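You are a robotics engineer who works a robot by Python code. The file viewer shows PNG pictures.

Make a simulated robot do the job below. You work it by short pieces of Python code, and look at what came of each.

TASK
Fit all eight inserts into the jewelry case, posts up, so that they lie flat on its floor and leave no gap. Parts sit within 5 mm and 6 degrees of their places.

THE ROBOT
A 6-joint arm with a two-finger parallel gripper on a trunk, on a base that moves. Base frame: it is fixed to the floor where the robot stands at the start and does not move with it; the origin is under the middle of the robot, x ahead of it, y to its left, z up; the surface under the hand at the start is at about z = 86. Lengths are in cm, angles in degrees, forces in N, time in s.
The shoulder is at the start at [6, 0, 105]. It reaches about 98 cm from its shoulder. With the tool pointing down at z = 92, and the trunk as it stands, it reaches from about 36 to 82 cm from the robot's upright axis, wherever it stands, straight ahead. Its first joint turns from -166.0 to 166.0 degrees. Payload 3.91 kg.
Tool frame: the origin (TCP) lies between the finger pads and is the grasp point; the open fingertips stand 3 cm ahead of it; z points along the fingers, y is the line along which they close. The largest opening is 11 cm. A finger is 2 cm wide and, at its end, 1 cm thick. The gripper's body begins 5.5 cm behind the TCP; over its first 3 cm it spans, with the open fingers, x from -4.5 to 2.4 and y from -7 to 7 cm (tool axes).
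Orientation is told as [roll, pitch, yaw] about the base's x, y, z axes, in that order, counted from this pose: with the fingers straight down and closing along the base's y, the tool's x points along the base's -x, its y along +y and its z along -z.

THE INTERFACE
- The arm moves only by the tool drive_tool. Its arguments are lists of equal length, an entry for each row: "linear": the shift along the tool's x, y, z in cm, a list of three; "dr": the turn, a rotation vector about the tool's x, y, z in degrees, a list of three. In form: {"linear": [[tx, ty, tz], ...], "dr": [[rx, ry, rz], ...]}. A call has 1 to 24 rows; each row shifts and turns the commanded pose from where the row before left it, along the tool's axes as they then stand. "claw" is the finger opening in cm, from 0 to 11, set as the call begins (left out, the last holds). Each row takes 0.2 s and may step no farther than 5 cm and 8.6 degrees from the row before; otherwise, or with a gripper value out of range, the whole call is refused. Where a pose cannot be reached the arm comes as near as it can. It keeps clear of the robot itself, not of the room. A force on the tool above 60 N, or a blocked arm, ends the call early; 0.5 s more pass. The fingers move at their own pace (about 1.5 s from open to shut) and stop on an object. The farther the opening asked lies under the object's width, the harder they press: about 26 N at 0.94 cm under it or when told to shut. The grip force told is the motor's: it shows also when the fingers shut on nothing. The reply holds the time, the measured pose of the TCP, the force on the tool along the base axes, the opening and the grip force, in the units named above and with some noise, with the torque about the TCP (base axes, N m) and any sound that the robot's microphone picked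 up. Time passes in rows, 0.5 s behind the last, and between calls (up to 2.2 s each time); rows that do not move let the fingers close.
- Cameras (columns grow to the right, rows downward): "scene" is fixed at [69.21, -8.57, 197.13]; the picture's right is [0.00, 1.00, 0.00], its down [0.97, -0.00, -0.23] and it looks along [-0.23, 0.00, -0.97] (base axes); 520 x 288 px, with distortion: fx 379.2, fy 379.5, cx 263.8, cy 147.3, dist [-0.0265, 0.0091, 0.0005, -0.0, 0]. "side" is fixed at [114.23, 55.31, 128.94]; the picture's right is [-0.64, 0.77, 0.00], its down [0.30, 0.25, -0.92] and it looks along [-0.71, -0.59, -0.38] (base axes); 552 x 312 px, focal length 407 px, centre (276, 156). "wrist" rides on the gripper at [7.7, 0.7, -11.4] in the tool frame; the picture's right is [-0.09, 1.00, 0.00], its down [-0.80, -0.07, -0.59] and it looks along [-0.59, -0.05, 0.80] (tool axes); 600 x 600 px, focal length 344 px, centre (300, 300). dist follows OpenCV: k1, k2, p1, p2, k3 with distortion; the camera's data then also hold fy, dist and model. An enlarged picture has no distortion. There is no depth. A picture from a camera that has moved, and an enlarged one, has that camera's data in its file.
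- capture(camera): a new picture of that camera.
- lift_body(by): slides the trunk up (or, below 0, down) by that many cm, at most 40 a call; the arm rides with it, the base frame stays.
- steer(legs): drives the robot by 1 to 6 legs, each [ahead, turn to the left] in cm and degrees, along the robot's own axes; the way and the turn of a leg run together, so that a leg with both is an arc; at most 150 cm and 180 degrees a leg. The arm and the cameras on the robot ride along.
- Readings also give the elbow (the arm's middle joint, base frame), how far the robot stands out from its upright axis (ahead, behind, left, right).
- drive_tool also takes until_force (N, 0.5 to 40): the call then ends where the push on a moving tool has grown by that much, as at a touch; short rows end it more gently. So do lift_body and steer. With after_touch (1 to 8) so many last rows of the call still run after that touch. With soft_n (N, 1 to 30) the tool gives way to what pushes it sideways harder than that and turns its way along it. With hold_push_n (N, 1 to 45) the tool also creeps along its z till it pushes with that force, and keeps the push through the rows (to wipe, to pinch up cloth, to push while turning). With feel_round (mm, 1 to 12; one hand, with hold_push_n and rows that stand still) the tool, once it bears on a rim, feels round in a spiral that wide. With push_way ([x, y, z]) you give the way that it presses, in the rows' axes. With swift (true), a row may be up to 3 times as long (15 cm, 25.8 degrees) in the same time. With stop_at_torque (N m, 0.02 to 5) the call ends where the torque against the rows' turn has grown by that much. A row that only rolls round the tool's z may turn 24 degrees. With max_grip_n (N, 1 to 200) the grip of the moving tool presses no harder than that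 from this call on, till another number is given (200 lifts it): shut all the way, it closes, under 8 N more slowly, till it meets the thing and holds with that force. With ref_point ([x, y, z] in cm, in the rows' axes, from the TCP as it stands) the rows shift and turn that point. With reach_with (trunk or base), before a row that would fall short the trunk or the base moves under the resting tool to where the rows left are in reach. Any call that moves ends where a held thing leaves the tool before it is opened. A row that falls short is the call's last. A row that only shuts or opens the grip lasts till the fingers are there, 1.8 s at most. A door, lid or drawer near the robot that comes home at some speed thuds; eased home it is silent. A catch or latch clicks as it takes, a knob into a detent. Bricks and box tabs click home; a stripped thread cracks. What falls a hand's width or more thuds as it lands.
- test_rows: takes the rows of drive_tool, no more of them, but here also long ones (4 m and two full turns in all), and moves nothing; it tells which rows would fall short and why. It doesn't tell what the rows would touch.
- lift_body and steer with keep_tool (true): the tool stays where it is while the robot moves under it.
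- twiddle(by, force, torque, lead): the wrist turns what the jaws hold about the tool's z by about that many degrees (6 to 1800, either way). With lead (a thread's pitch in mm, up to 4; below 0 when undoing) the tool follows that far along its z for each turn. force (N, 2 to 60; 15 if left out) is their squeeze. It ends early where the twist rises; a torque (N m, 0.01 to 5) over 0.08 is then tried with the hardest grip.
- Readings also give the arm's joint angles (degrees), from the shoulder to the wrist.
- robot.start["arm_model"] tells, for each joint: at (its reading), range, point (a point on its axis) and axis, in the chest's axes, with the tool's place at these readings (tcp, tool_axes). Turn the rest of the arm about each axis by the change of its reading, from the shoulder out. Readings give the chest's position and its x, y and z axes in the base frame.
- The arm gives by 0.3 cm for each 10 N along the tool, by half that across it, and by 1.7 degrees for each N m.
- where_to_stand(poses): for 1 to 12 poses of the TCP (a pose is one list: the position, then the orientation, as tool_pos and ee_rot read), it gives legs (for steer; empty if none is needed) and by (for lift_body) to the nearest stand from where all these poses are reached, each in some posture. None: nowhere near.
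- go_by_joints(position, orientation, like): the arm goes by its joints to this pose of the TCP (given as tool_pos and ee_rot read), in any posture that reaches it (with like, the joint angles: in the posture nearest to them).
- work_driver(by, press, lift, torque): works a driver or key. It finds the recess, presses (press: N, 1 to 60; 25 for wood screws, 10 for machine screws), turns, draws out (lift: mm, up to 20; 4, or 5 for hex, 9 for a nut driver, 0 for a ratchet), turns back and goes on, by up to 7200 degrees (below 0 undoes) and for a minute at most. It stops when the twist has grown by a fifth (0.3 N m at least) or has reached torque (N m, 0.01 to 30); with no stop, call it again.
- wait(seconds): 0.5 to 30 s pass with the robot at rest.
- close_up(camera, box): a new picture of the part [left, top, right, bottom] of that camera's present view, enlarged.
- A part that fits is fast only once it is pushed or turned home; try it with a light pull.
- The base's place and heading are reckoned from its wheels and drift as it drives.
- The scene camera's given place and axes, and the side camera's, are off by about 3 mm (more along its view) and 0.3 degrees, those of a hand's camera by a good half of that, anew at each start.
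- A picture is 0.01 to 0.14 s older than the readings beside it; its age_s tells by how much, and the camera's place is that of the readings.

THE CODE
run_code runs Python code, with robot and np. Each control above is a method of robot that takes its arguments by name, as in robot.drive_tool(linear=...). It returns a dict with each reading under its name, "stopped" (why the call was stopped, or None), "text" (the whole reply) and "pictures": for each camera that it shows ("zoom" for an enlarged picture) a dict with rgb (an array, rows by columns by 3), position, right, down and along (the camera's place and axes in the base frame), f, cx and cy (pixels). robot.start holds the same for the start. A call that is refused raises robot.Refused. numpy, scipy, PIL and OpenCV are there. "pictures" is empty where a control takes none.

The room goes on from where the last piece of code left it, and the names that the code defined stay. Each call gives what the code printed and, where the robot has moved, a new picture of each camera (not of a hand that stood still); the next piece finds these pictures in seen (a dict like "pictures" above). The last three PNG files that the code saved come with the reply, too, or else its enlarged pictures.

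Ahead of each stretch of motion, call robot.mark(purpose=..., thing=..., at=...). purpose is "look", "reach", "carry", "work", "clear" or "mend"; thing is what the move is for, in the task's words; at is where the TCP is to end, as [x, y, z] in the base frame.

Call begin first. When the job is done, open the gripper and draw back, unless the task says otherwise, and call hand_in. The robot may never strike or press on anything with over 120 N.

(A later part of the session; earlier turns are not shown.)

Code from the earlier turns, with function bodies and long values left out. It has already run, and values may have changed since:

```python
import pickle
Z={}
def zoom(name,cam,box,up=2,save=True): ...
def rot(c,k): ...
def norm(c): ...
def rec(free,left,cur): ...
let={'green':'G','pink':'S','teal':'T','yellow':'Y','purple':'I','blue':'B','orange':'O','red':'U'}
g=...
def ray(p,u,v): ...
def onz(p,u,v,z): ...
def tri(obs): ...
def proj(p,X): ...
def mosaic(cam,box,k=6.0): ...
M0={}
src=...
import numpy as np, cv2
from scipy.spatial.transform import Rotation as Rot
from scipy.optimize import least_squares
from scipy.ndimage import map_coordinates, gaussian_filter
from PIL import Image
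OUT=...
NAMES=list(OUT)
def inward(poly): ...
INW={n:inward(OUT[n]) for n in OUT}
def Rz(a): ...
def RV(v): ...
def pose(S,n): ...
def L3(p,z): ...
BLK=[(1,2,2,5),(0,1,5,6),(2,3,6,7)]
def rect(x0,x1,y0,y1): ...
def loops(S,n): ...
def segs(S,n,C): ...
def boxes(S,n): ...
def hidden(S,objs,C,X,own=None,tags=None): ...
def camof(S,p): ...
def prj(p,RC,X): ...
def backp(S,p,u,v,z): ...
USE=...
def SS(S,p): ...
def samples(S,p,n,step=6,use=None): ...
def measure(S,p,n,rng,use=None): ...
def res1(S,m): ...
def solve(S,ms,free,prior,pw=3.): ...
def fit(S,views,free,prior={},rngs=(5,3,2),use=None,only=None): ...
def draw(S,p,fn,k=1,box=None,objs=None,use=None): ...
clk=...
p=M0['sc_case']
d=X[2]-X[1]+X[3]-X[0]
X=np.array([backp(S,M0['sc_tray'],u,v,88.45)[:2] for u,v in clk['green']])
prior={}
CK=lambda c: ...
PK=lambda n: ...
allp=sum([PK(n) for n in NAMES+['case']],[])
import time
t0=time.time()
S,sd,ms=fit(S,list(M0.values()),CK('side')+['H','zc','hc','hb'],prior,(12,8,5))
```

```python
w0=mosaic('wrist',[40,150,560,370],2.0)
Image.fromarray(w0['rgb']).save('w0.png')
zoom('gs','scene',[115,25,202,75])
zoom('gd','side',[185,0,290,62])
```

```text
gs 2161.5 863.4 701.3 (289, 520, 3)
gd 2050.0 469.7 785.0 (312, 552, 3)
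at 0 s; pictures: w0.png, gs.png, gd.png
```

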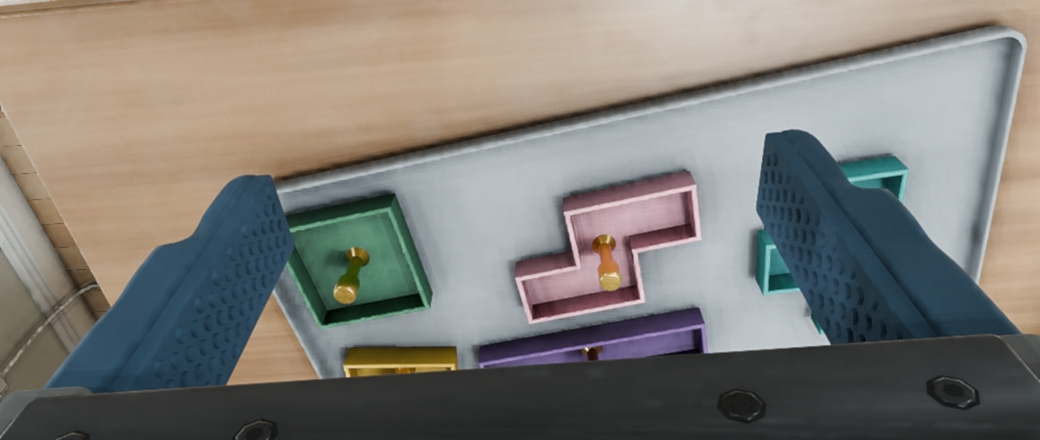

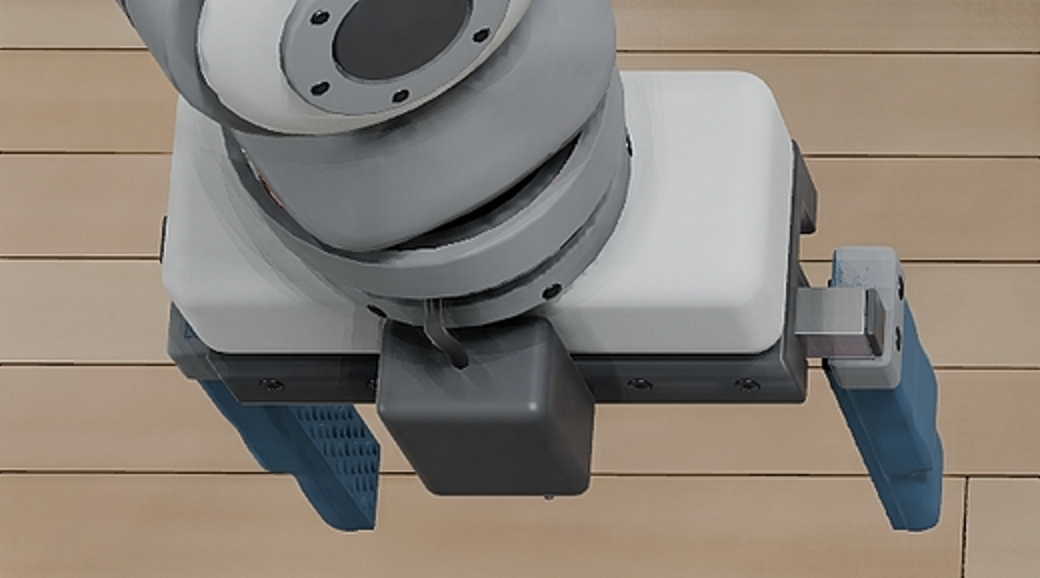

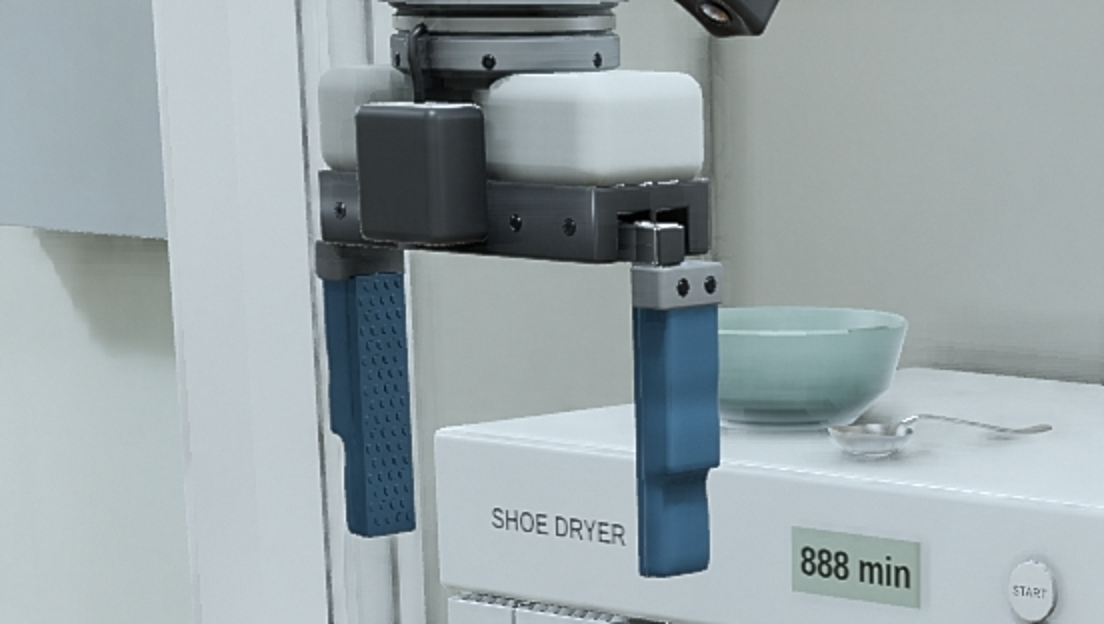

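```python
def polymask(shape,polys,dil=6):
    m=np.zeros(shape[:2],np.uint8)
    for q in polys: cv2.fillPoly(m,[np.array(q,np.int32)],1)
    return cv2.dilate(m,np.ones((2*dil+1,2*dil+1),np.uint8))>0
w0['mask']=polymask(w0['rgb'].shape,[[(0,395),(1040,332),(1040,440),(0,440)],[(40,395),(230,175),(275,172),(297,245),(230,390)],[(765,130),(810,130),(850,180),(900,200),(1020,340),(830,345),(755,210)]])
w0['objs']=['green','pink','purple','yellow','teal']; w0['occ']=NAMES
def addview(S,p,vid,st=.05,sr=.08):
    p['id']=vid
    for i in range(3):
        S[vid+'.t%d'%i]=0.;S[vid+'.r%d'%i]=0.;prior[vid+'.t%d'%i]=(0,st);prior[vid+'.r%d'%i]=(0,sr)
addview(S,w0,'w0')
S,sd,ms=fit(S,[w0],CK('wrist'),prior,(10,6,3))
geo=['P','g','H','t','zt','kr','k1','zc','m','tw','hc','gb','hb']
views=list(M0.values())+[w0]
t0=time.time()
S,sd,ms=fit(S,views,geo+allp+CK('scene')+CK('side')+CK('wrist')+CK('w0'),prior,(2.5,2))
print(time.time()-t0)
def show(S,keys,sd={}): print('  '.join('%s=%.3f(%.2f)'%(k,S[k],sd.get(k,0)) for k in keys))
show(S,list(sd),sd)
def report(S,ms):
    from collections import defaultdict
    d=defaultdict(list)
    for m in ms:
        e=res1(S,m)
        for t,x in zip(m['tg'],e): d[(m['p'].get('id',m['p']['cam']),t)].append(x)
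    for k in sorted(d): print(k,len(d[k]),'med %.2f mad %.2f'%(np.median(d[k]),np.median(np.abs(d[k]))))
report(S,ms)
draw(S,w0,'w0.png',1)
RD=np.diag([-1.,1,-1])
def toolR(e): return Rot.from_euler('xyz',e,degrees=True).as_matrix()@RD
r=robot.start; Rt=toolR(r['ee_rot']); Tt=np.array(r['tool_pos'])
tips=np.array([[x,y,3] for x in (-1,1) for y in (-5.5,5.5)])@Rt.T+Tt
Z['gs']['cam']='scene';Z['gd']['cam']='side'
for nm,p,k in (('gs',Z['gs'],2),('gd',Z['gd'],2),('w0',w0,1)): print(nm,(prj(p,camof(S,p),tips)*k).round(1).tolist(),(proj(p,tips)*k).round(1).tolist())
```

```text
15.985670328140259
P=4.009(0.01)  g=0.042(0.01)  H=2.049(0.02)  t=0.291(0.01)  zt=86.402(0.23)  kr=0.695(0.02)  k1=4.641(0.06)  zc=86.866(0.23)  m=0.040(0.02)  tw=0.994(0.02)  hc=2.080(0.02)  gb=0.094(0.01)  hb=1.819(0.03)  green.x=44.466(0.20)  green.y=-44.547(0.21)  green.a=7.937(0.29)  yellow.x=54.523(0.20)  yellow.y=-43.260(0.20)  yellow.a=-4.421(0.37)  purple.x=53.820(0.19)  purple.y=-29.278(0.18)  purple.a=7.884(0.17)  pink.x=44.946(0.19)  pink.y=-28.253(0.18)  pink.a=8.389(0.20)  teal.x=46.359(0.18)  teal.y=-12.188(0.17)  teal.a=4.112(0.21)  blue.x=64.812(0.20)  blue.y=-35.316(0.19)  blue.a=8.681(0.19)  orange.x=67.527(0.20)  orange.y=-23.996(0.17)  orange.a=15.818(0.26)  red.x=65.509(0.19)  red.y=-9.645(0.16)  red.a=7.825(0.18)  case.x=55.859(0.19)  case.y=19.215(0.19)  case.a=-5.867(0.13)  scene.t0=-0.076(0.20)  scene.t1=-0.118(0.24)  scene.t2=0.286(0.29)  scene.r0=0.114(0.13)  scene.r1=-0.061(0.09)  scene.r2=-0.000(0.12)  side.t0=0.008(0.23)  side.t1=0.081(0.21)  side.t2=-0.225(0.34)  side.r0=0.160(0.03)  side.r1=-0.016(0.11)  side.r2=-0.115(0.05)  wrist.t0=-0.001(0.16)  wrist.t1=0.040(0.16)  wrist.t2=-0.054(0.19)  wrist.r0=-0.026(0.15)  wrist.r1=-0.027(0.15)  wrist.r2=0.008(0.12)  w0.t0=0.002(0.05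)  w0.t1=-0.000(0.05)  w0.t2=0.004(0.05)  w0.r0=-0.004(0.08)  w0.r1=-0.005(0.08)  w0.r2=-0.005(0.08)
('scene', 'blk_bot') 91 med -0.61 mad 0.68
('scene', 'blk_top') 185 med -0.85 mad 0.91
('scene', 'blk_ver') 9 med -0.04 mad 0.47
('scene', 'cin_bot') 120 med -0.14 mad 0.18
('scene', 'cin_top') 292 med -0.13 mad 0.22
('scene', 'cout_top') 303 med -0.08 mad 0.20
('scene', 'in_top') 838 med -0.13 mad 0.18
('scene', 'knob_side') 14 med 0.16 mad 0.30
('scene', 'knob_top') 48 med -0.89 mad 0.89
('scene', 'out_bot') 433 med 0.65 mad 0.65
('scene', 'out_top') 904 med 0.02 mad 0.21
('scene', 'out_ver') 30 med -0.03 mad 0.25
('side', 'blk_bot') 97 med 0.60 mad 0.60
('side', 'blk_top') 108 med -0.12 mad 0.30
('side', 'blk_ver') 26 med -0.18 mad 0.21
('side', 'cin_bot') 124 med 0.36 mad 0.36
('side', 'cin_top') 298 med -0.21 mad 0.37
('side', 'cout_top') 318 med -0.04 mad 0.15
('side', 'in_top') 652 med 0.38 mad 0.39
('side', 'knob_side') 53 med 0.05 mad 0.30
('side', 'knob_top') 43 med 0.38 mad 0.41
('side', 'out_bot') 290 med -0.19 mad 0.26
('side', 'out_top') 673 med -0.31 mad 0.35
('side', 'out_ver') 129 med -0.06 mad 0.24
('w0', 'in_top') 172 med 0.10 mad 0.20
('w0', 'knob_side') 4 med -0.60 mad 0.60
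('w0', 'knob_top') 12 med -0.63 mad 0.63
('w0', 'out_bot') 116 med 0.94 mad 1.05
('w0', 'out_top') 200 med -0.14 mad 0.18
('w0', 'out_ver') 19 med 0.00 mad 0.31
gs [[379.7, 546.2], [890.7, 545.2], [386.3, 460.6], [894.7, 459.6]] [[374.7, 534.2], [884.6, 533.3], [381.2, 448.8], [888.6, 447.9]]
gd [[362.8, 536.7], [629.7, 574.3], [411.7, 529.4], [678.1, 566.0]] [[358.2, 526.4], [625.9, 563.6], [407.2, 518.9], [674.4, 555.2]]
w0 [[307.2, 255.1], [755.1, 220.0], [283.6, 182.5], [765.1, 142.0]] [[306.0, 257.0], [755.4, 221.9], [282.3, 184.3], [765.5, 143.8]]
at 0 s; pictures: w0.png
```

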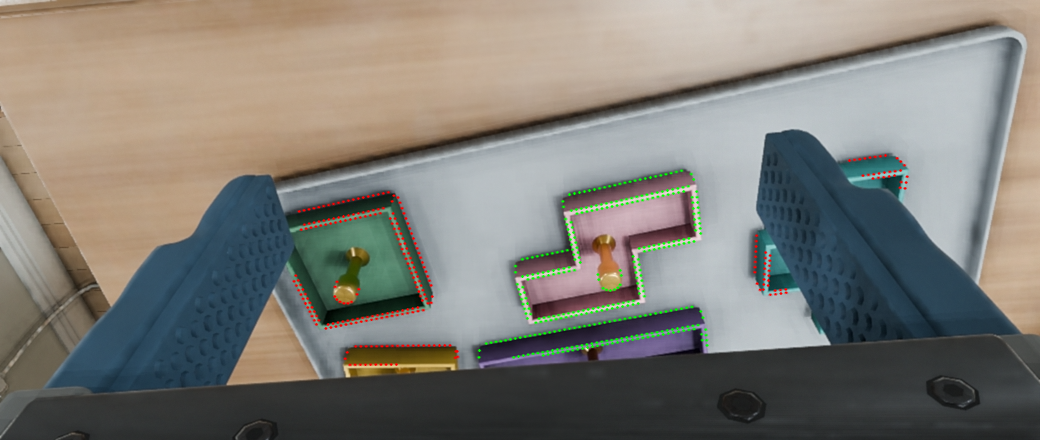

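```python
for i in range(4):
    r=robot.capture(camera='wrist'); p=r['pictures']['wrist']
    print(r.get('tool_pos'),r.get('ee_rot'),p['position'],p['right'],p['along'],r.get('time_s'))
print(r['text'])
zoom('f1','wrist',[130,220,230,320],1)
zoom('f2','wrist',[390,200,490,300],1)
zoom('e1','side',[160,168,252,220],2)
print(robot.where_to_stand(poses=[[44.5,-44.5,92,0,0,8],[64.8,-35.3,92,0,0,8],[67.5,-24,92,0,0,16],[46.4,-12.2,92,0,0,94],[50.6,7.7,92.5,0,0,-96],[53.1,31.6,92.5,0,0,84],[64.6,26.4,92.5,0,0,-6],[64.6,26.4,100,0,0,-6]])['text'])
```

```text
None None [ 20.71 -31.65 125.07] [0.0883 0.9961 0.0013] [ 0.5907 -0.0513 -0.8053] None
None None [ 20.71 -31.65 125.07] [0.0883 0.9961 0.0013] [ 0.5907 -0.0513 -0.8053] None
None None [ 20.71 -31.65 125.07] [0.0883 0.9961 0.0013] [ 0.5907 -0.0513 -0.8053] None
None None [ 20.71 -31.65 125.07] [0.0883 0.9961 0.0013] [ 0.5907 -0.0513 -0.8053] None
taken
f1 2062.8 1020.0 480.0 (600, 600, 3)
f2 2062.8 -540.0 600.0 (600, 600, 3)
e1 2444.2 696.0 -72.0 (312, 552, 3)
legs: []
by: 10.0
at 0 s; pictures: scene, wrist, side, f1.png, f2.png, e1.png
```

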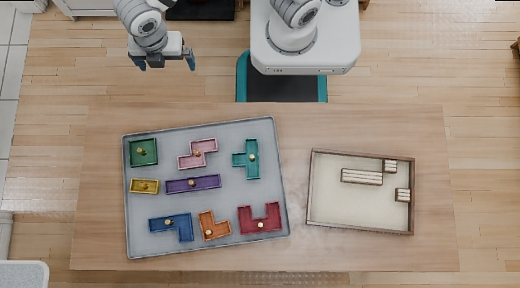

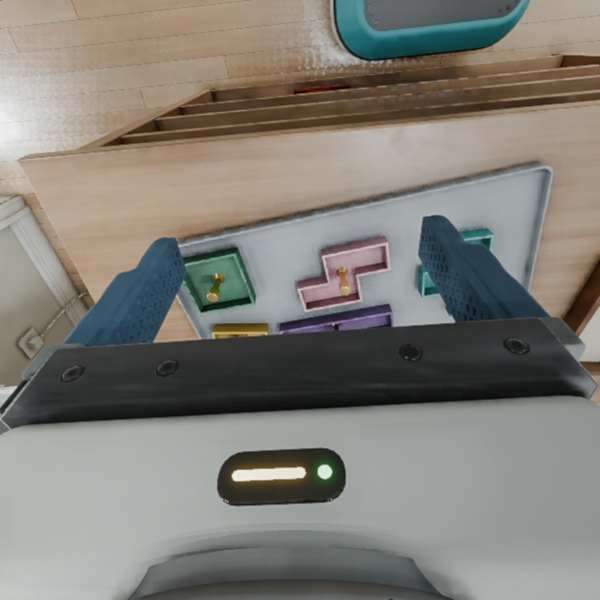

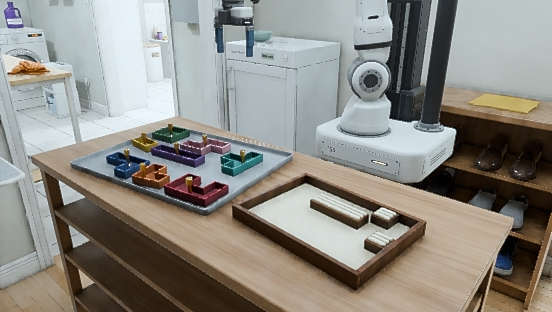

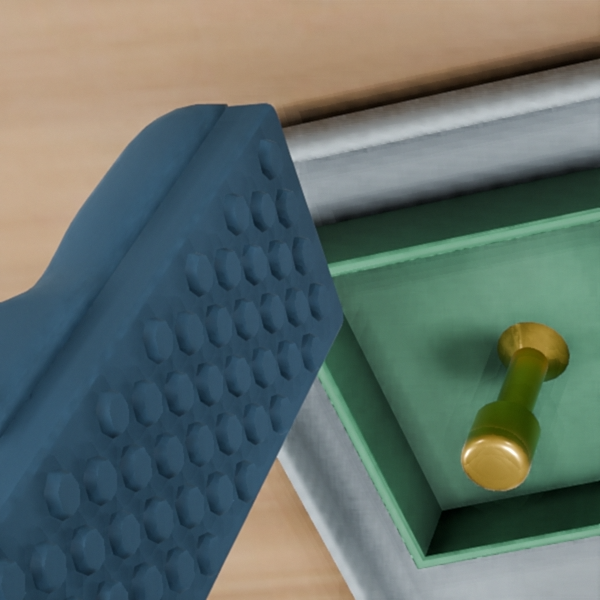

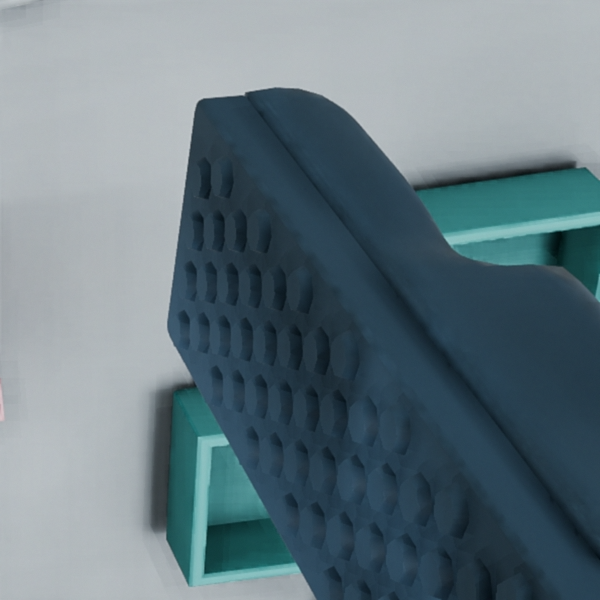

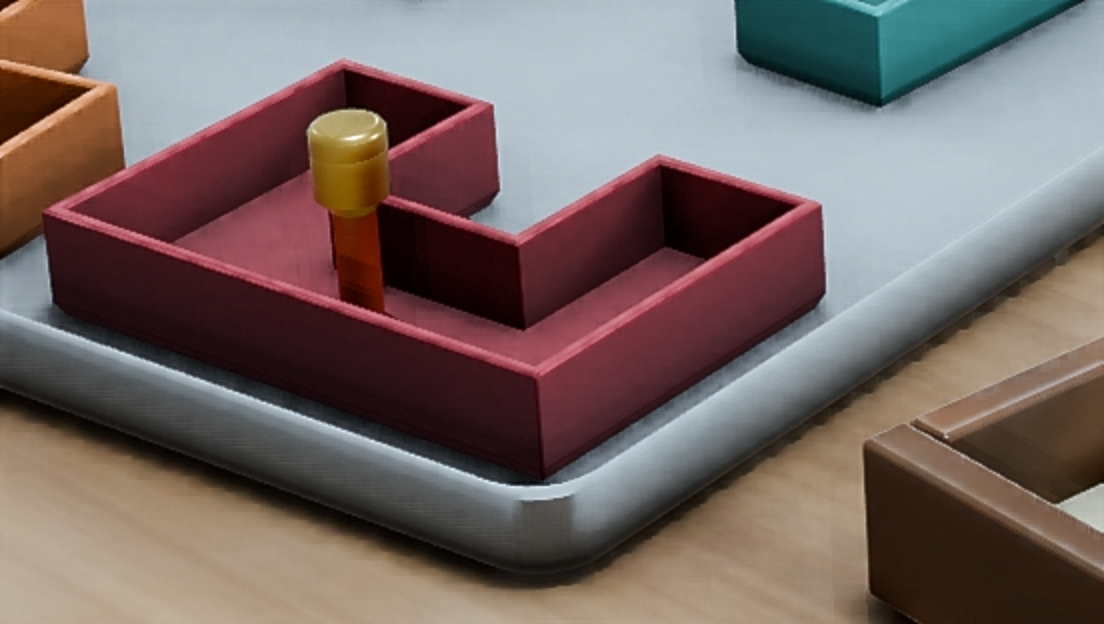

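```python
SLOT={'teal':(1,0,180),'purple':(0,2.5,0),'orange':(1,6,90),'pink':(2.5,1,0),'blue':(2,4,0),'green':(3.5,2.5,0),'red':(4,5,0),'yellow':(4,.5,0)}
def slot(S,n):
    r,c,k=SLOT[n]; R,T=pose(S,'case'); return T+R@np.array([(r-2)*S['P'],(c-3)*S['P'],0]),S['case.a']+k
# check of the tiling with the outlines
from matplotlib.path import Path
g=[['#']*7 for _ in range(5)]
for n,(r,c,k) in SLOT.items():
    q=Path(np.array(OUT[n])@Rz(k)[:2,:2].T+[r,c])
    for a in range(5):
        for b in range(7):
            if q.contains_point((a,b)): assert g[a][b]=='#'; g[a][b]=let[n]
print('\n'.join(''.join(r) for r in g))
CMD=[RD.copy(),np.array([28.41,-32.21,113.66])]
def rows_of(poses,start=None):
    R,T=start or CMD; lin=[];dr=[]
    for R2,T2 in poses:
        lin.append((R.T@(T2-T)).tolist()); dr.append(np.degrees(Rot.from_matrix(R.T@R2).as_rotvec()).tolist()); R,T=R2,T2
    return lin,dr
YP={'green':(7.9,-5.9),'yellow':(-4.4,-5.9),'pink':(8.4,-5.9),'red':(7.8,-5.9),'blue':(8.7,-5.9),'orange':(15.8,84.1),'teal':(94.1,-95.9),'purple':(-82.1,-95.9)}
for n in YP:
    a=[S[n+'.x'],S[n+'.y'],92.0];b=list(slot(S,n)[0]+[0,0,5.6])
    for q,y in ((a,YP[n][0]),(b,YP[n][1])):
        lin,dr=rows_of([(Rz(y)@RD,np.array([q[0],q[1],99])),(Rz(y)@RD,np.array(q))])
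        print(n,np.round(q,1),y,robot.where_to_stand(poses=[[*map(float,q),0,0,y]])['text'].replace('\n',' '),'|',robot.test_rows(linear=lin,dr=dr)['text'].replace('\n',' '))
```

```text
Traceback (most recent call last):
  File "code11", line 6, in <module>
    from matplotlib.path import Path
ModuleNotFoundError: No module named 'matplotlib'
at 0 s; pictures: none, as the robot has not moved
```

```python
g=[['#']*7 for _ in range(5)]
for n,(r,c,k) in SLOT.items():
    q=(np.array(OUT[n])@Rz(k)[:2,:2].T+[r,c]).astype(np.float32)
    for a in range(5):
        for b in range(7):
            if cv2.pointPolygonTest(q,(a,b),False)>0: assert g[a][b]=='#'; g[a][b]=let[n]
print('\n'.join(''.join(r) for r in g))
CMD=[RD.copy(),np.array([28.41,-32.21,113.66])]
def rows_of(poses,start=None):
    R,T=start or CMD; lin=[];dr=[]
    for R2,T2 in poses:
        lin.append((R.T@(T2-T)).tolist()); dr.append(np.degrees(Rot.from_matrix(R.T@R2).as_rotvec()).tolist()); R,T=R2,T2
    return lin,dr
YP={'green':(7.9,-5.9),'yellow':(-4.4,-5.9),'pink':(8.4,-5.9),'red':(7.8,-5.9),'blue':(8.7,-5.9),'orange':(15.8,84.1),'teal':(94.1,-95.9),'purple':(-82.1,-95.9)}
for n in YP:
    a=[S[n+'.x'],S[n+'.y'],92.0];b=list(slot(S,n)[0]+[0,0,5.6])
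    for q,y in ((a,YP[n][0]),(b,YP[n][1])):
        lin,dr=rows_of([(RD,np.array([50,-32,105.])),(Rz(y)@RD,np.array([q[0],q[1],99])),(Rz(y)@RD,np.array(q))])
        print(n,np.round(q,1),y,robot.where_to_stand(poses=[[*map(float,q),0,0,y]])['text'].replace('\n',' '),'|',robot.test_rows(linear=lin,dr=dr)['text'].replace('\n',' '))
```

```text
TIIII#O
TT###OO
TSSBBB#
SSGGUBU
YYGGUUU
green [ 44.5 -44.5  92. ] 7.9 legs: [] by: 0.0 | every row is in reach
green [61.6 16.6 92.5] -5.9 legs: [] by: 0.0 | every row is in reach
yellow [ 54.5 -43.3  92. ] -4.4 legs: [[0.0, -90.0], [7.5, 0.0], [0.0, 90.0]] by: 0.0 | every row is in reach
yellow [62.8  8.4 92.5] -5.9 legs: [] by: 0.0 | every row is in reach
pink [ 44.9 -28.3  92. ] 8.4 legs: [] by: 0.0 | every row is in reach
pink [57.  11.  92.5] -5.9 legs: [] by: 0.0 | every row is in reach
red [65.5 -9.6 92. ] 7.8 legs: [] by: 0.0 | every row is in reach
red [64.7 26.4 92.5] -5.9 legs: [[0.0, -90.0], [-7.5, 0.0], [0.0, 90.0]] by: 0.0 | every row is in reach
blue [ 64.8 -35.3  92. ] 8.7 legs: [[0.0, -90.0], [15.0, 0.0], [0.0, 90.0]] by: 0.0 | every row is in reach
blue [56.3 23.2 92.5] -5.9 legs: [] by: 0.0 | every row is in reach
orange [ 67.5 -24.   92. ] 15.8 legs: [[0.0, -90.0], [15.0, 0.0], [0.0, 90.0]] by: 0.0 | every row is in reach
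orange [53.1 31.6 92.5] 84.1 legs: [] by: 0.0 | every row is in reach
teal [ 46.4 -12.2  92. ] 94.1 legs: [] by: 0.0 | every row is in reach
teal [50.6  7.7 92.5] -95.9 legs: [] by: 0.0 | every row is in reach
purple [ 53.8 -29.3  92. ] -82.1 legs: [] by: 0.0 | every row is in reach
purple [47.7 18.  92.5] -95.9 legs: [] by: 0.0 | every row is in reach
at 0 s; pictures: scene, wrist, side
```

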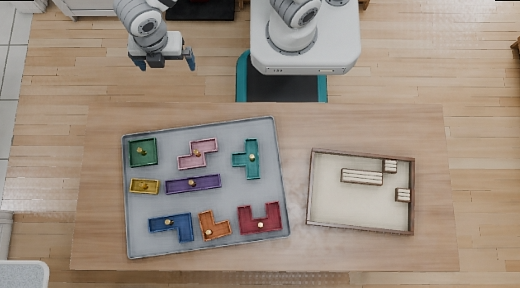

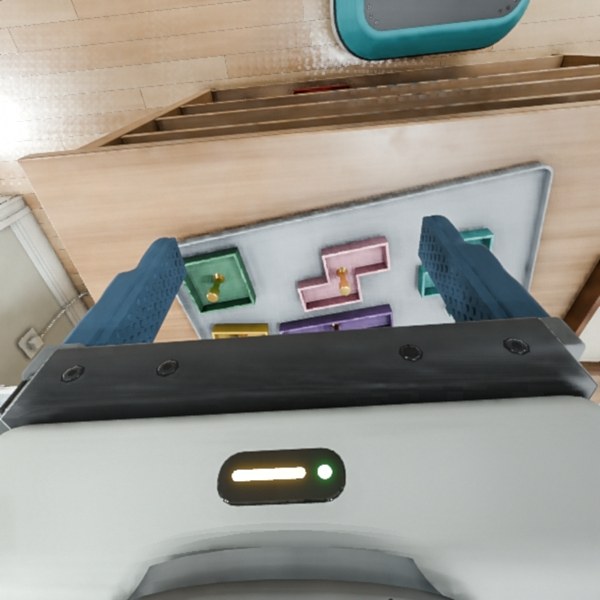

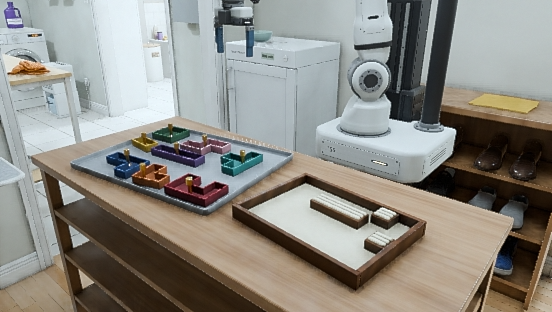

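```python
YAW=[0.0]
def ease(n,acc=3):
    v=np.minimum(np.minimum(np.arange(n)+.6,n-np.arange(n)-.4)/acc,1.); return np.cumsum(v)/v.sum()
def plan(T1,yaw1,up0=0,up1=0,top=None,vmax=4.4,wmax=8.0,rot=(0,1),n=None,acc=3):
    "rise by up0 straight, arc over, and come down the last up1 straight; rounded corners"
    T0=CMD[1].copy(); T1=np.array(T1,float); ez=np.array([0,0,1.])
    if top is None: a,b=T0+ez*up0,T1+ez*up1
    else: a,b=np.r_[T0[:2],top],np.r_[T1[:2],top]
    L=np.linalg.norm(b-a); d=(b-a)/max(L,1e-9); r=min(L/2,6.)
    t=np.linspace(0,1,40)[:,None]
    bez=lambda p,q,s:(1-t)**2*p+2*t*(1-t)*q+t*t*s
    s0=T0+ez*min(up0,max(a[2]-T0[2],0)) if top is not None else T0
    s1=T1+ez*min(up1,max(b[2]-T1[2],0)) if top is not None else T1
    pts=np.vstack([[T0],bez(s0,a,a+d*r),bez(b-d*r,b,s1),[T1]])
    s=np.r_[0,np.cumsum(np.linalg.norm(np.diff(pts,axis=0),axis=1)+1e-9)]
    for k in ([n] if n else range(2,60)):
        u=ease(k,acc); P=np.stack([np.interp(u*s[-1],s,pts[:,i]) for i in range(3)],1)
        w=np.clip((u-rot[0])/(rot[1]-rot[0]),0,1); Y=YAW[0]+(yaw1-YAW[0])*w
        if np.linalg.norm(np.diff(np.vstack([T0,P]),axis=0),axis=1).max()<=vmax and np.abs(np.diff(np.r_[YAW[0],Y])).max()<=wmax: break
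    return list(zip(P,Y))
LOG=[]
TILT=[np.eye(3)]
def run(path,**kw):
    global last
    poses=[(Rz(y)@TILT[0]@RD,np.array(T,float)) for T,y in path]
    lin,dr=rows_of(poses)
    last=r=robot.drive_tool(linear=lin,dr=dr,**kw)
    CMD[0],CMD[1]=poses[-1]; YAW[0]=path[-1][1]
    LOG.append((CMD[1].copy(),YAW[0],{k:v for k,v in r.items() if k!='pictures'}))
    print('rows',len(lin),'cmd',CMD[1].round(2),round(YAW[0],2),'| pos',r['tool_pos'],r['ee_rot'],'F',r['ft_force'],'M',r['moment'],'w',r['gripper_width'],r['grip_force'],'stopped:',r['stopped'],'t',r['time_s'])
    return r
tgt=[S['green.x'],S['green.y'],96.5]
path=plan(tgt,S['green.a'],up0=0,up1=5,vmax=3.8)
robot.mark(purpose='reach',thing='green square insert',at=[float(tgt[0]),float(tgt[1]),92.1])
r=run(path,claw=3.6)
print(r['text'])
```

```text
rows 11 cmd [ 44.47 -44.55  96.5 ] 7.94 | pos [44.43, -44.51, 96.47] [0.1, 0.1, 8.1] F [0.0, -0.1, -0.1] M [-0.04, -0.02, -0.01] w 3.54 0.0 stopped: None t 2.7
time_s: 2.7
tool_pos: [44.43, -44.51, 96.47]
ee_rot: [0.1, 0.1, 8.1]
ft_force: [0.0, -0.1, -0.1]
moment: [-0.04, -0.02, -0.01]
gripper_width: 3.54
grip_force: 0.0
joint angles: [49.2, 35.8, 0.0, 89.4, 0.0, 55.0, -57.3]
elbow: [23.22, -20.03, 135.04]
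joints allow a turn about the tool's z of: [230.0, -110.0]
trunk travel left (down, up): [-47.5, 13.5]
robot x, y, heading: [0.2, 0.08, 0.1]
stands out: [50.2, 26.0, 26.3, 50.4]
chest position: [-0.01, -0.0, 104.98]
chest axes: [[1.0, 0.0001, 0.0], [-0.0001, 1.0, 0.0], [0.0, 0.0, 1.0]]
at 3 s; pictures: scene, wrist, side
```

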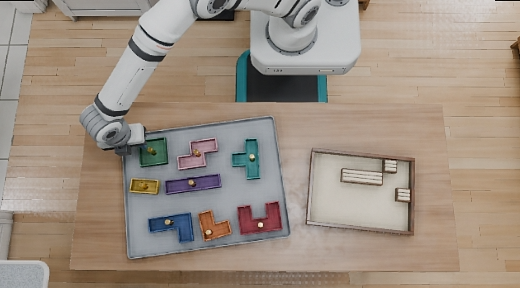

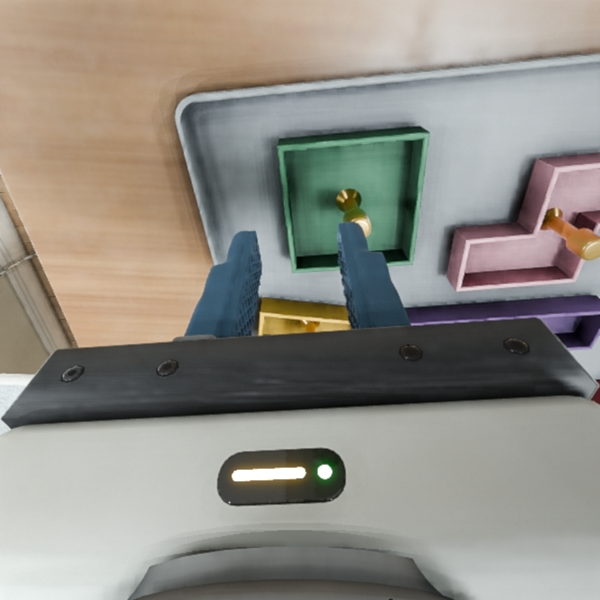

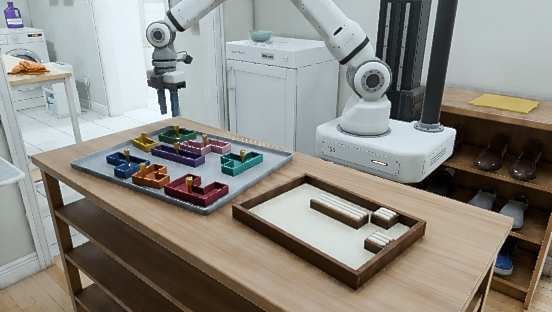

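```python
print([np.round(p,1).tolist() for p,y in path])
a=mosaic('scene',[118,125,295,252]); b=mosaic('side',[95,95,275,212]); w=mosaic('wrist',[200,60,600,360],3.0)
for k,p in (('a',a),('b',b),('w',w)): Image.fromarray(p['rgb']).save(k+'.png')
```

```text
[[28.9, -32.6, 113.3], [30.1, -33.5, 112.4], [32.1, -35.0, 110.9], [34.4, -36.8, 109.1], [36.7, -38.6, 107.4], [39.0, -40.3, 105.7], [41.2, -42.1, 103.9], [43.2, -43.5, 101.5], [44.2, -44.3, 98.9], [44.4, -44.5, 97.2], [44.5, -44.5, 96.5]]
at 3 s; pictures: a.png, b.png, w.png
```

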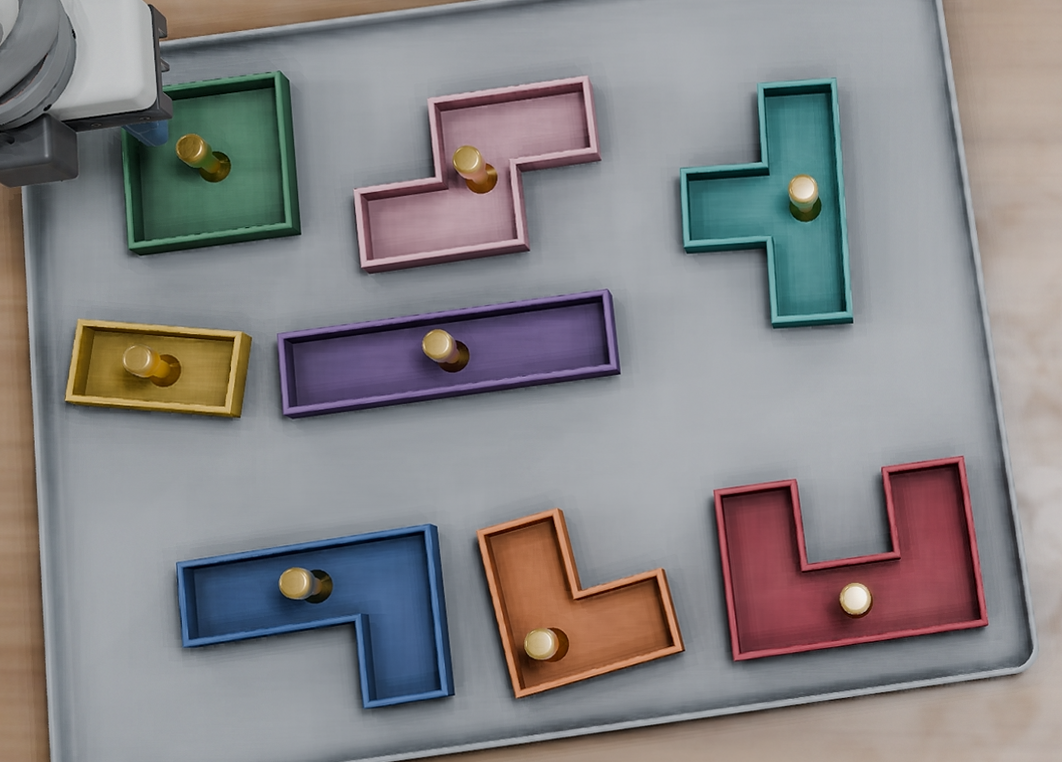

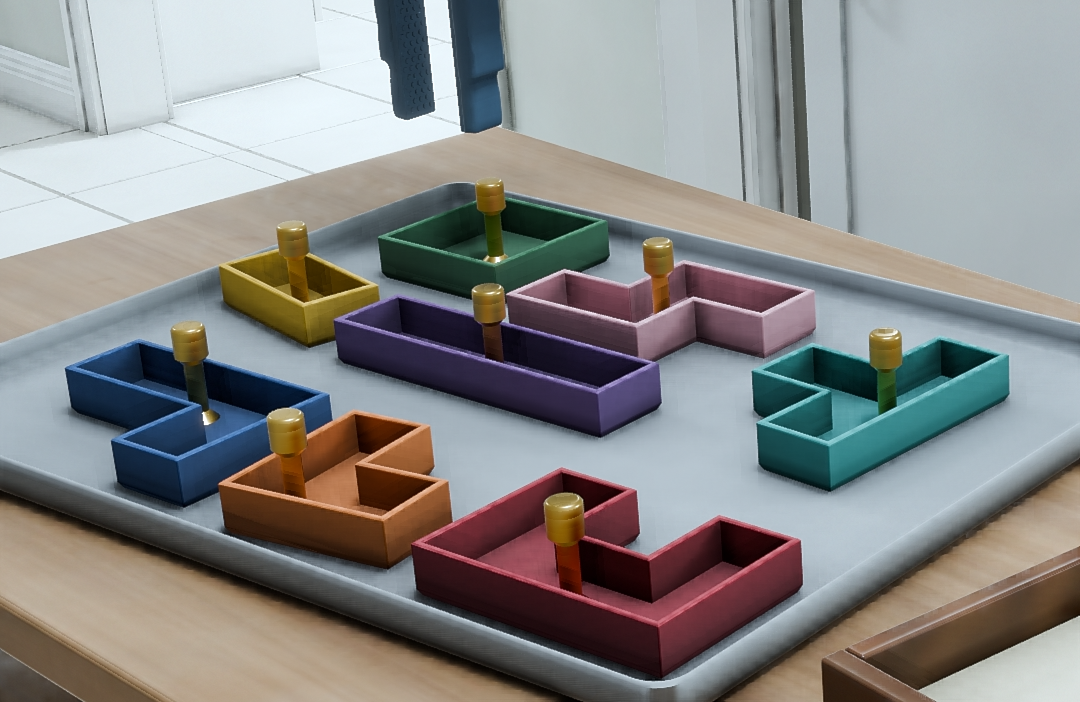

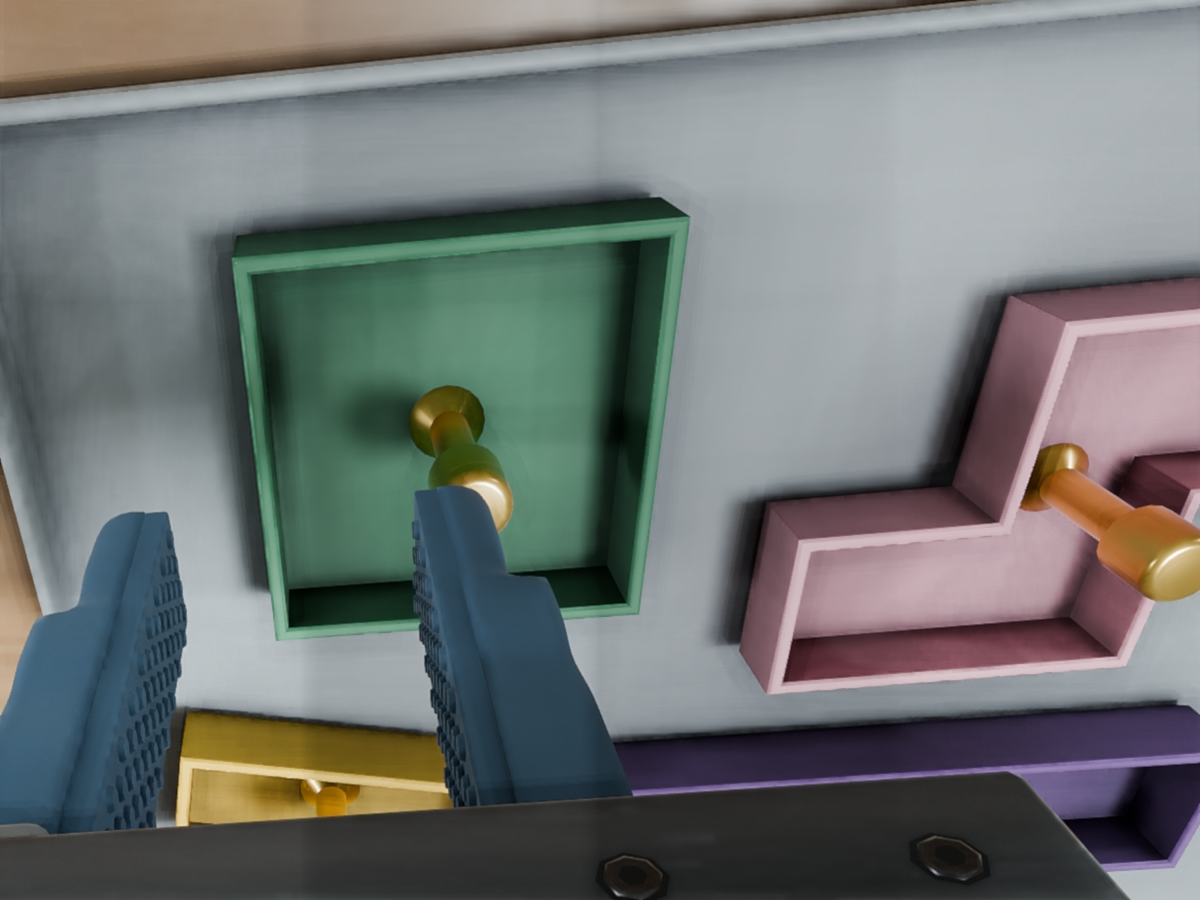

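```python
src=src.replace("return [('out',p+INW[n]*S['g'],0,S['H']),('in',p+INW[n]*(S['g']+S['t']),S['fl'],S['H'])]",
 "return [('out',p+INW[n]*S['g'],S['ch'],S['H']),('in',p+INW[n]*(S['g']+S['t']),S['fl'],S['H']),('low',p+INW[n]*(S['g']+S['ch']),0,S['ch'])]")
src=src.replace("(_,p,_,H),(_,q,_,_)=loops(S,n)","(_,p,_,H),(_,q,_,_)=loops(S,n)[:2]").replace("o.append(((*v.min(0),0),(*v.max(0),H)))","o.append(((*v.min(0),S['ch']),(*v.max(0),H)))")
src=src.replace("""    use=use or USE
    RC=camof(S,p); A,B""","""    use=use or usefor(p)
    RC=camof(S,p); A,B""").replace("""    use=use or USE
    if 'g' not in p""","""    use=use or usefor(p)
    if 'g' not in p""")
src+='''
def usefor(p):
    u=dict(USE)
    if p['cam']=='side': del u['out_bot']; u['low_bot']=.3
    return u
'''
open('mdl.py','w').write(src); exec(src); S['ch']=.15
def hull(p,RC,lo,hi,Rt,Tt):
    X=np.array([[x,y,z] for x in (lo[0],hi[0]) for y in (lo[1],hi[1]) for z in (lo[2],hi[2])])@Rt.T+Tt
    return cv2.convexHull(prj(p,RC,X).astype(np.float32))[:,0]
def gripmask(S,p,r):
    Rt,Tt=toolR(r['ee_rot']),np.array(r['tool_pos']); w=r['gripper_width']/2; RC=camof(S,p); q=[]
    for s in (-1,1):
        q.append(hull(p,RC,(-1.05,s*(w-.05),0),(1.25,s*(w+1.2),3.1),Rt,Tt)); q.append(hull(p,RC,(-1.2,s*(w-.05),-5.5),(1.35,s*(w+1.7),.6),Rt,Tt))
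    if p['cam']=='wrist':
        k=p['f']/343.8; q.append((np.array([(0,351),(600,312),(600,600),(0,600)])-300)*k+[p['cx'],p['cy']])
    else:
        q.append(hull(p,RC,(-2.6,-7,-11),(2.6,7,-5),Rt,Tt)); q.append(hull(p,RC,(-4.7,-2.2,-10),(0,2.2,-5),Rt,Tt)); q.append(hull(p,RC,(-5,-5,-28),(5,5,-10),Rt,Tt)); q.append(hull(p,RC,(2,-3,-16),(11,4,-10),Rt,Tt))
        E=np.array(r['elbow']); W=Tt+Rt@[0,0,-20.5]; Sh=np.array([6,0,105.])
        for A,B in ((W,E),(E,Sh)):
            c=np.array([[x,y,z] for x in (-6,6) for y in (-6,6) for z in (-5,5)]); q.append(cv2.convexHull(prj(p,RC,np.vstack([A+c,B+c])).astype(np.float32))[:,0])
    p['mask']=polymask(p['rgb'].shape,q,5)
def drawm(S,p,fn,k=1,**kw):
    q=dict(p); im=p['rgb'].copy()
    if 'mask' in p:
        cs,_=cv2.findContours(p['mask'].astype(np.uint8),cv2.RETR_LIST,cv2.CHAIN_APPROX_NONE); cv2.drawContours(im,cs,-1,(255,255,0),1)
    q['rgb']=im; draw(S,q,fn,k,**kw)
# old views keep the old green pose
for k in 'xya': S['green0.'+k]=S['green.'+k]
for p in (M0['sc_tray'],M0['sd_tray'],w0): p['ov']={'green':'green0'}
S['green.y']+=3.0; S['green.x']-=.08
for p in (a,b,w): gripmask(S,p,last); p['occ']=NAMES; p['objs']=['green']
S,sd,ms=fit(S,[a,b],PK('green'),prior,(6,3,2)); show(S,PK('green'),sd)
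w['objs']=['green','pink','purple','yellow']; w['sig']=1.5; w['step']=10; w1=w; a1,b1=a,b; addview(S,w1,'w1')
S,sd,ms=fit(S,[w1],CK('wrist'),prior,(8,5,3)); show(S,CK('wrist'),sd)
geo=['P','g','H','t','zt','kr','k1','zc','m','tw','hc','gb','hb','ch']
views=list(M0.values())+[w0,w1,a1,b1]
S,sd,ms=fit(S,views,geo+allp+PK('green0')+CK('scene')+CK('side')+CK('wrist')+CK('w0')+CK('w1'),prior,(2.5,2))
show(S,list(sd),sd)
drawm(S,w1,'w.png')
for r,p in ((robot.start,w0),(last,w1)):
    Rt=toolR(r['ee_rot']); print(Rt.T@(p['position']-r['tool_pos']),Rt.T@p['right'],Rt.T@p['along'])
```

```text
green.x=44.371(0.02)  green.y=-41.517(0.02)  green.a=7.881(0.34)
wrist.t0=-0.102(0.04)  wrist.t1=-0.016(0.05)  wrist.t2=0.030(0.03)  wrist.r0=-0.074(0.12)  wrist.r1=-0.039(0.10)  wrist.r2=0.072(0.05)
P=4.000(0.01)  g=0.040(0.01)  H=2.330(0.07)  t=0.293(0.01)  zt=86.232(0.20)  kr=0.690(0.01)  k1=4.916(0.09)  zc=86.985(0.19)  m=0.039(0.02)  tw=0.990(0.02)  hc=2.074(0.02)  gb=0.094(0.01)  hb=1.816(0.03)  ch=0.434(0.08)  green.x=44.386(0.17)  green.y=-41.428(0.16)  green.a=7.787(0.18)  yellow.x=54.511(0.17)  yellow.y=-43.168(0.16)  yellow.a=-4.420(0.33)  purple.x=53.804(0.17)  purple.y=-29.216(0.15)  purple.a=7.898(0.16)  pink.x=44.949(0.17)  pink.y=-28.194(0.15)  pink.a=8.397(0.17)  teal.x=46.355(0.16)  teal.y=-12.164(0.15)  teal.a=4.130(0.20)  blue.x=64.776(0.17)  blue.y=-35.237(0.15)  blue.a=8.691(0.19)  orange.x=67.481(0.17)  orange.y=-23.941(0.14)  orange.a=15.836(0.25)  red.x=65.463(0.17)  red.y=-9.622(0.14)  red.a=7.838(0.18)  case.x=55.826(0.17)  case.y=19.179(0.18)  case.a=-5.855(0.12)  green0.x=44.476(0.18)  green0.y=-44.453(0.16)  green0.a=7.950(0.28)  scene.t0=-0.071(0.19)  scene.t1=-0.126(0.23)  scene.t2=0.410(0.26)  scene.r0=0.123(0.12)  scene.r1=-0.056(0.08)  scene.r2=-0.017(0.11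)  side.t0=0.023(0.21)  side.t1=-0.042(0.19)  side.t2=-0.071(0.29)  side.r0=0.146(0.03)  side.r1=-0.021(0.10)  side.r2=-0.124(0.05)  wrist.t0=0.006(0.15)  wrist.t1=0.044(0.16)  wrist.t2=-0.017(0.19)  wrist.r0=-0.088(0.11)  wrist.r1=0.000(0.11)  wrist.r2=0.033(0.11)  w0.t0=-0.003(0.04)  w0.t1=0.015(0.05)  w0.t2=0.014(0.05)  w0.r0=0.013(0.07)  w0.r1=-0.014(0.07)  w0.r2=0.025(0.07)  w1.t0=0.008(0.04)  w1.t1=-0.014(0.05)  w1.t2=-0.011(0.05)  w1.r0=-0.010(0.07)  w1.r1=-0.007(0.07)  w1.r2=-0.031(0.07)
[  7.71908484   0.60350794 -11.39348969] [-0.09004052  0.99594437 -0.00114285] [-0.58920315 -0.05233089  0.80632958]
[  7.76730055   0.65787227 -11.39533002] [-0.08862335  0.99605302 -0.00141624] [-0.59284013 -0.05153703  0.8036778 ]
at 3 s; pictures: w.png
```

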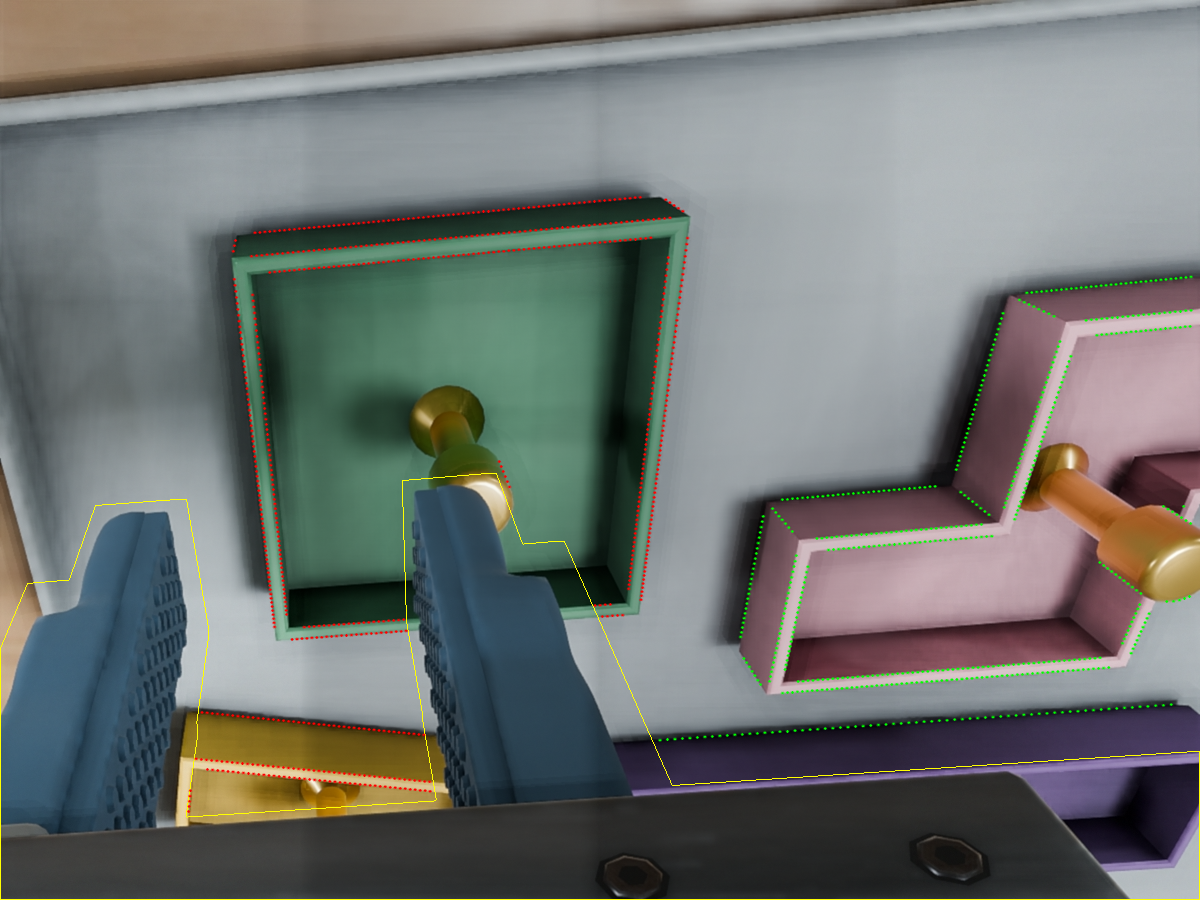

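```python
for Rt,Tt,p in ((RD,np.array([28.41,-32.21,113.66]),w0),(CMD[0],CMD[1],w1)):
    print(Rt.T@(p['position']-Tt),Rt.T@p['right'],Rt.T@p['along'])
ZG=S['zt']+S['H']+.6+3
def down(n,yaw,z=None):
    T1=np.array([S[n+'.x'],S[n+'.y'],z or ZG]); T0=CMD[1].copy(); lat=np.linalg.norm((T1-T0)[:2])
    k=8 if lat>1 else 5
    u=ease(k,2.5); sm=lambda t:(lambda c:c*c*(3-2*c))(np.clip(t,0,1))
    t=np.arange(1,k+1)/k; l=sm(t/.55); v=sm((t-.15)/.85) if lat>1 else u
    return [(np.r_[T0[:2]+(T1-T0)[:2]*l[i],T0[2]+(T1[2]-T0[2])*v[i]],YAW[0]+(yaw-YAW[0])*l[i]) for i in range(k)]
path=down('green',S['green.a']); print([np.round(p,2).tolist() for p,y in path])
robot.mark(purpose='reach',thing='green square insert',at=path[-1][0].tolist())
r=run(path)
```

```text
[  7.7    0.56 -11.41] [-0.0883  0.9961 -0.0013] [-0.5907 -0.0513  0.8053]
[  7.78010633   0.65744355 -11.38      ] [-0.08579309  0.99629728 -0.003     ] [-0.5915767  -0.04845053  0.8048    ]
[[44.46, -44.14, 96.5], [44.43, -43.2, 96.33], [44.4, -42.17, 95.75], [44.39, -41.5, 94.9], [44.39, -41.43, 93.95], [44.39, -41.43, 93.07], [44.39, -41.43, 92.42], [44.39, -41.43, 92.16]]
rows 8 cmd [ 44.39 -41.43  92.16] 7.79 | pos [44.39, -41.36, 92.08] [0.1, 0.1, 8.0] F [0.8, 0.6, 0.1] M [0.0, -0.01, 0.01] w 3.54 0.1 stopped: None t 4.8
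at 5 s; pictures: scene, wrist, side
```

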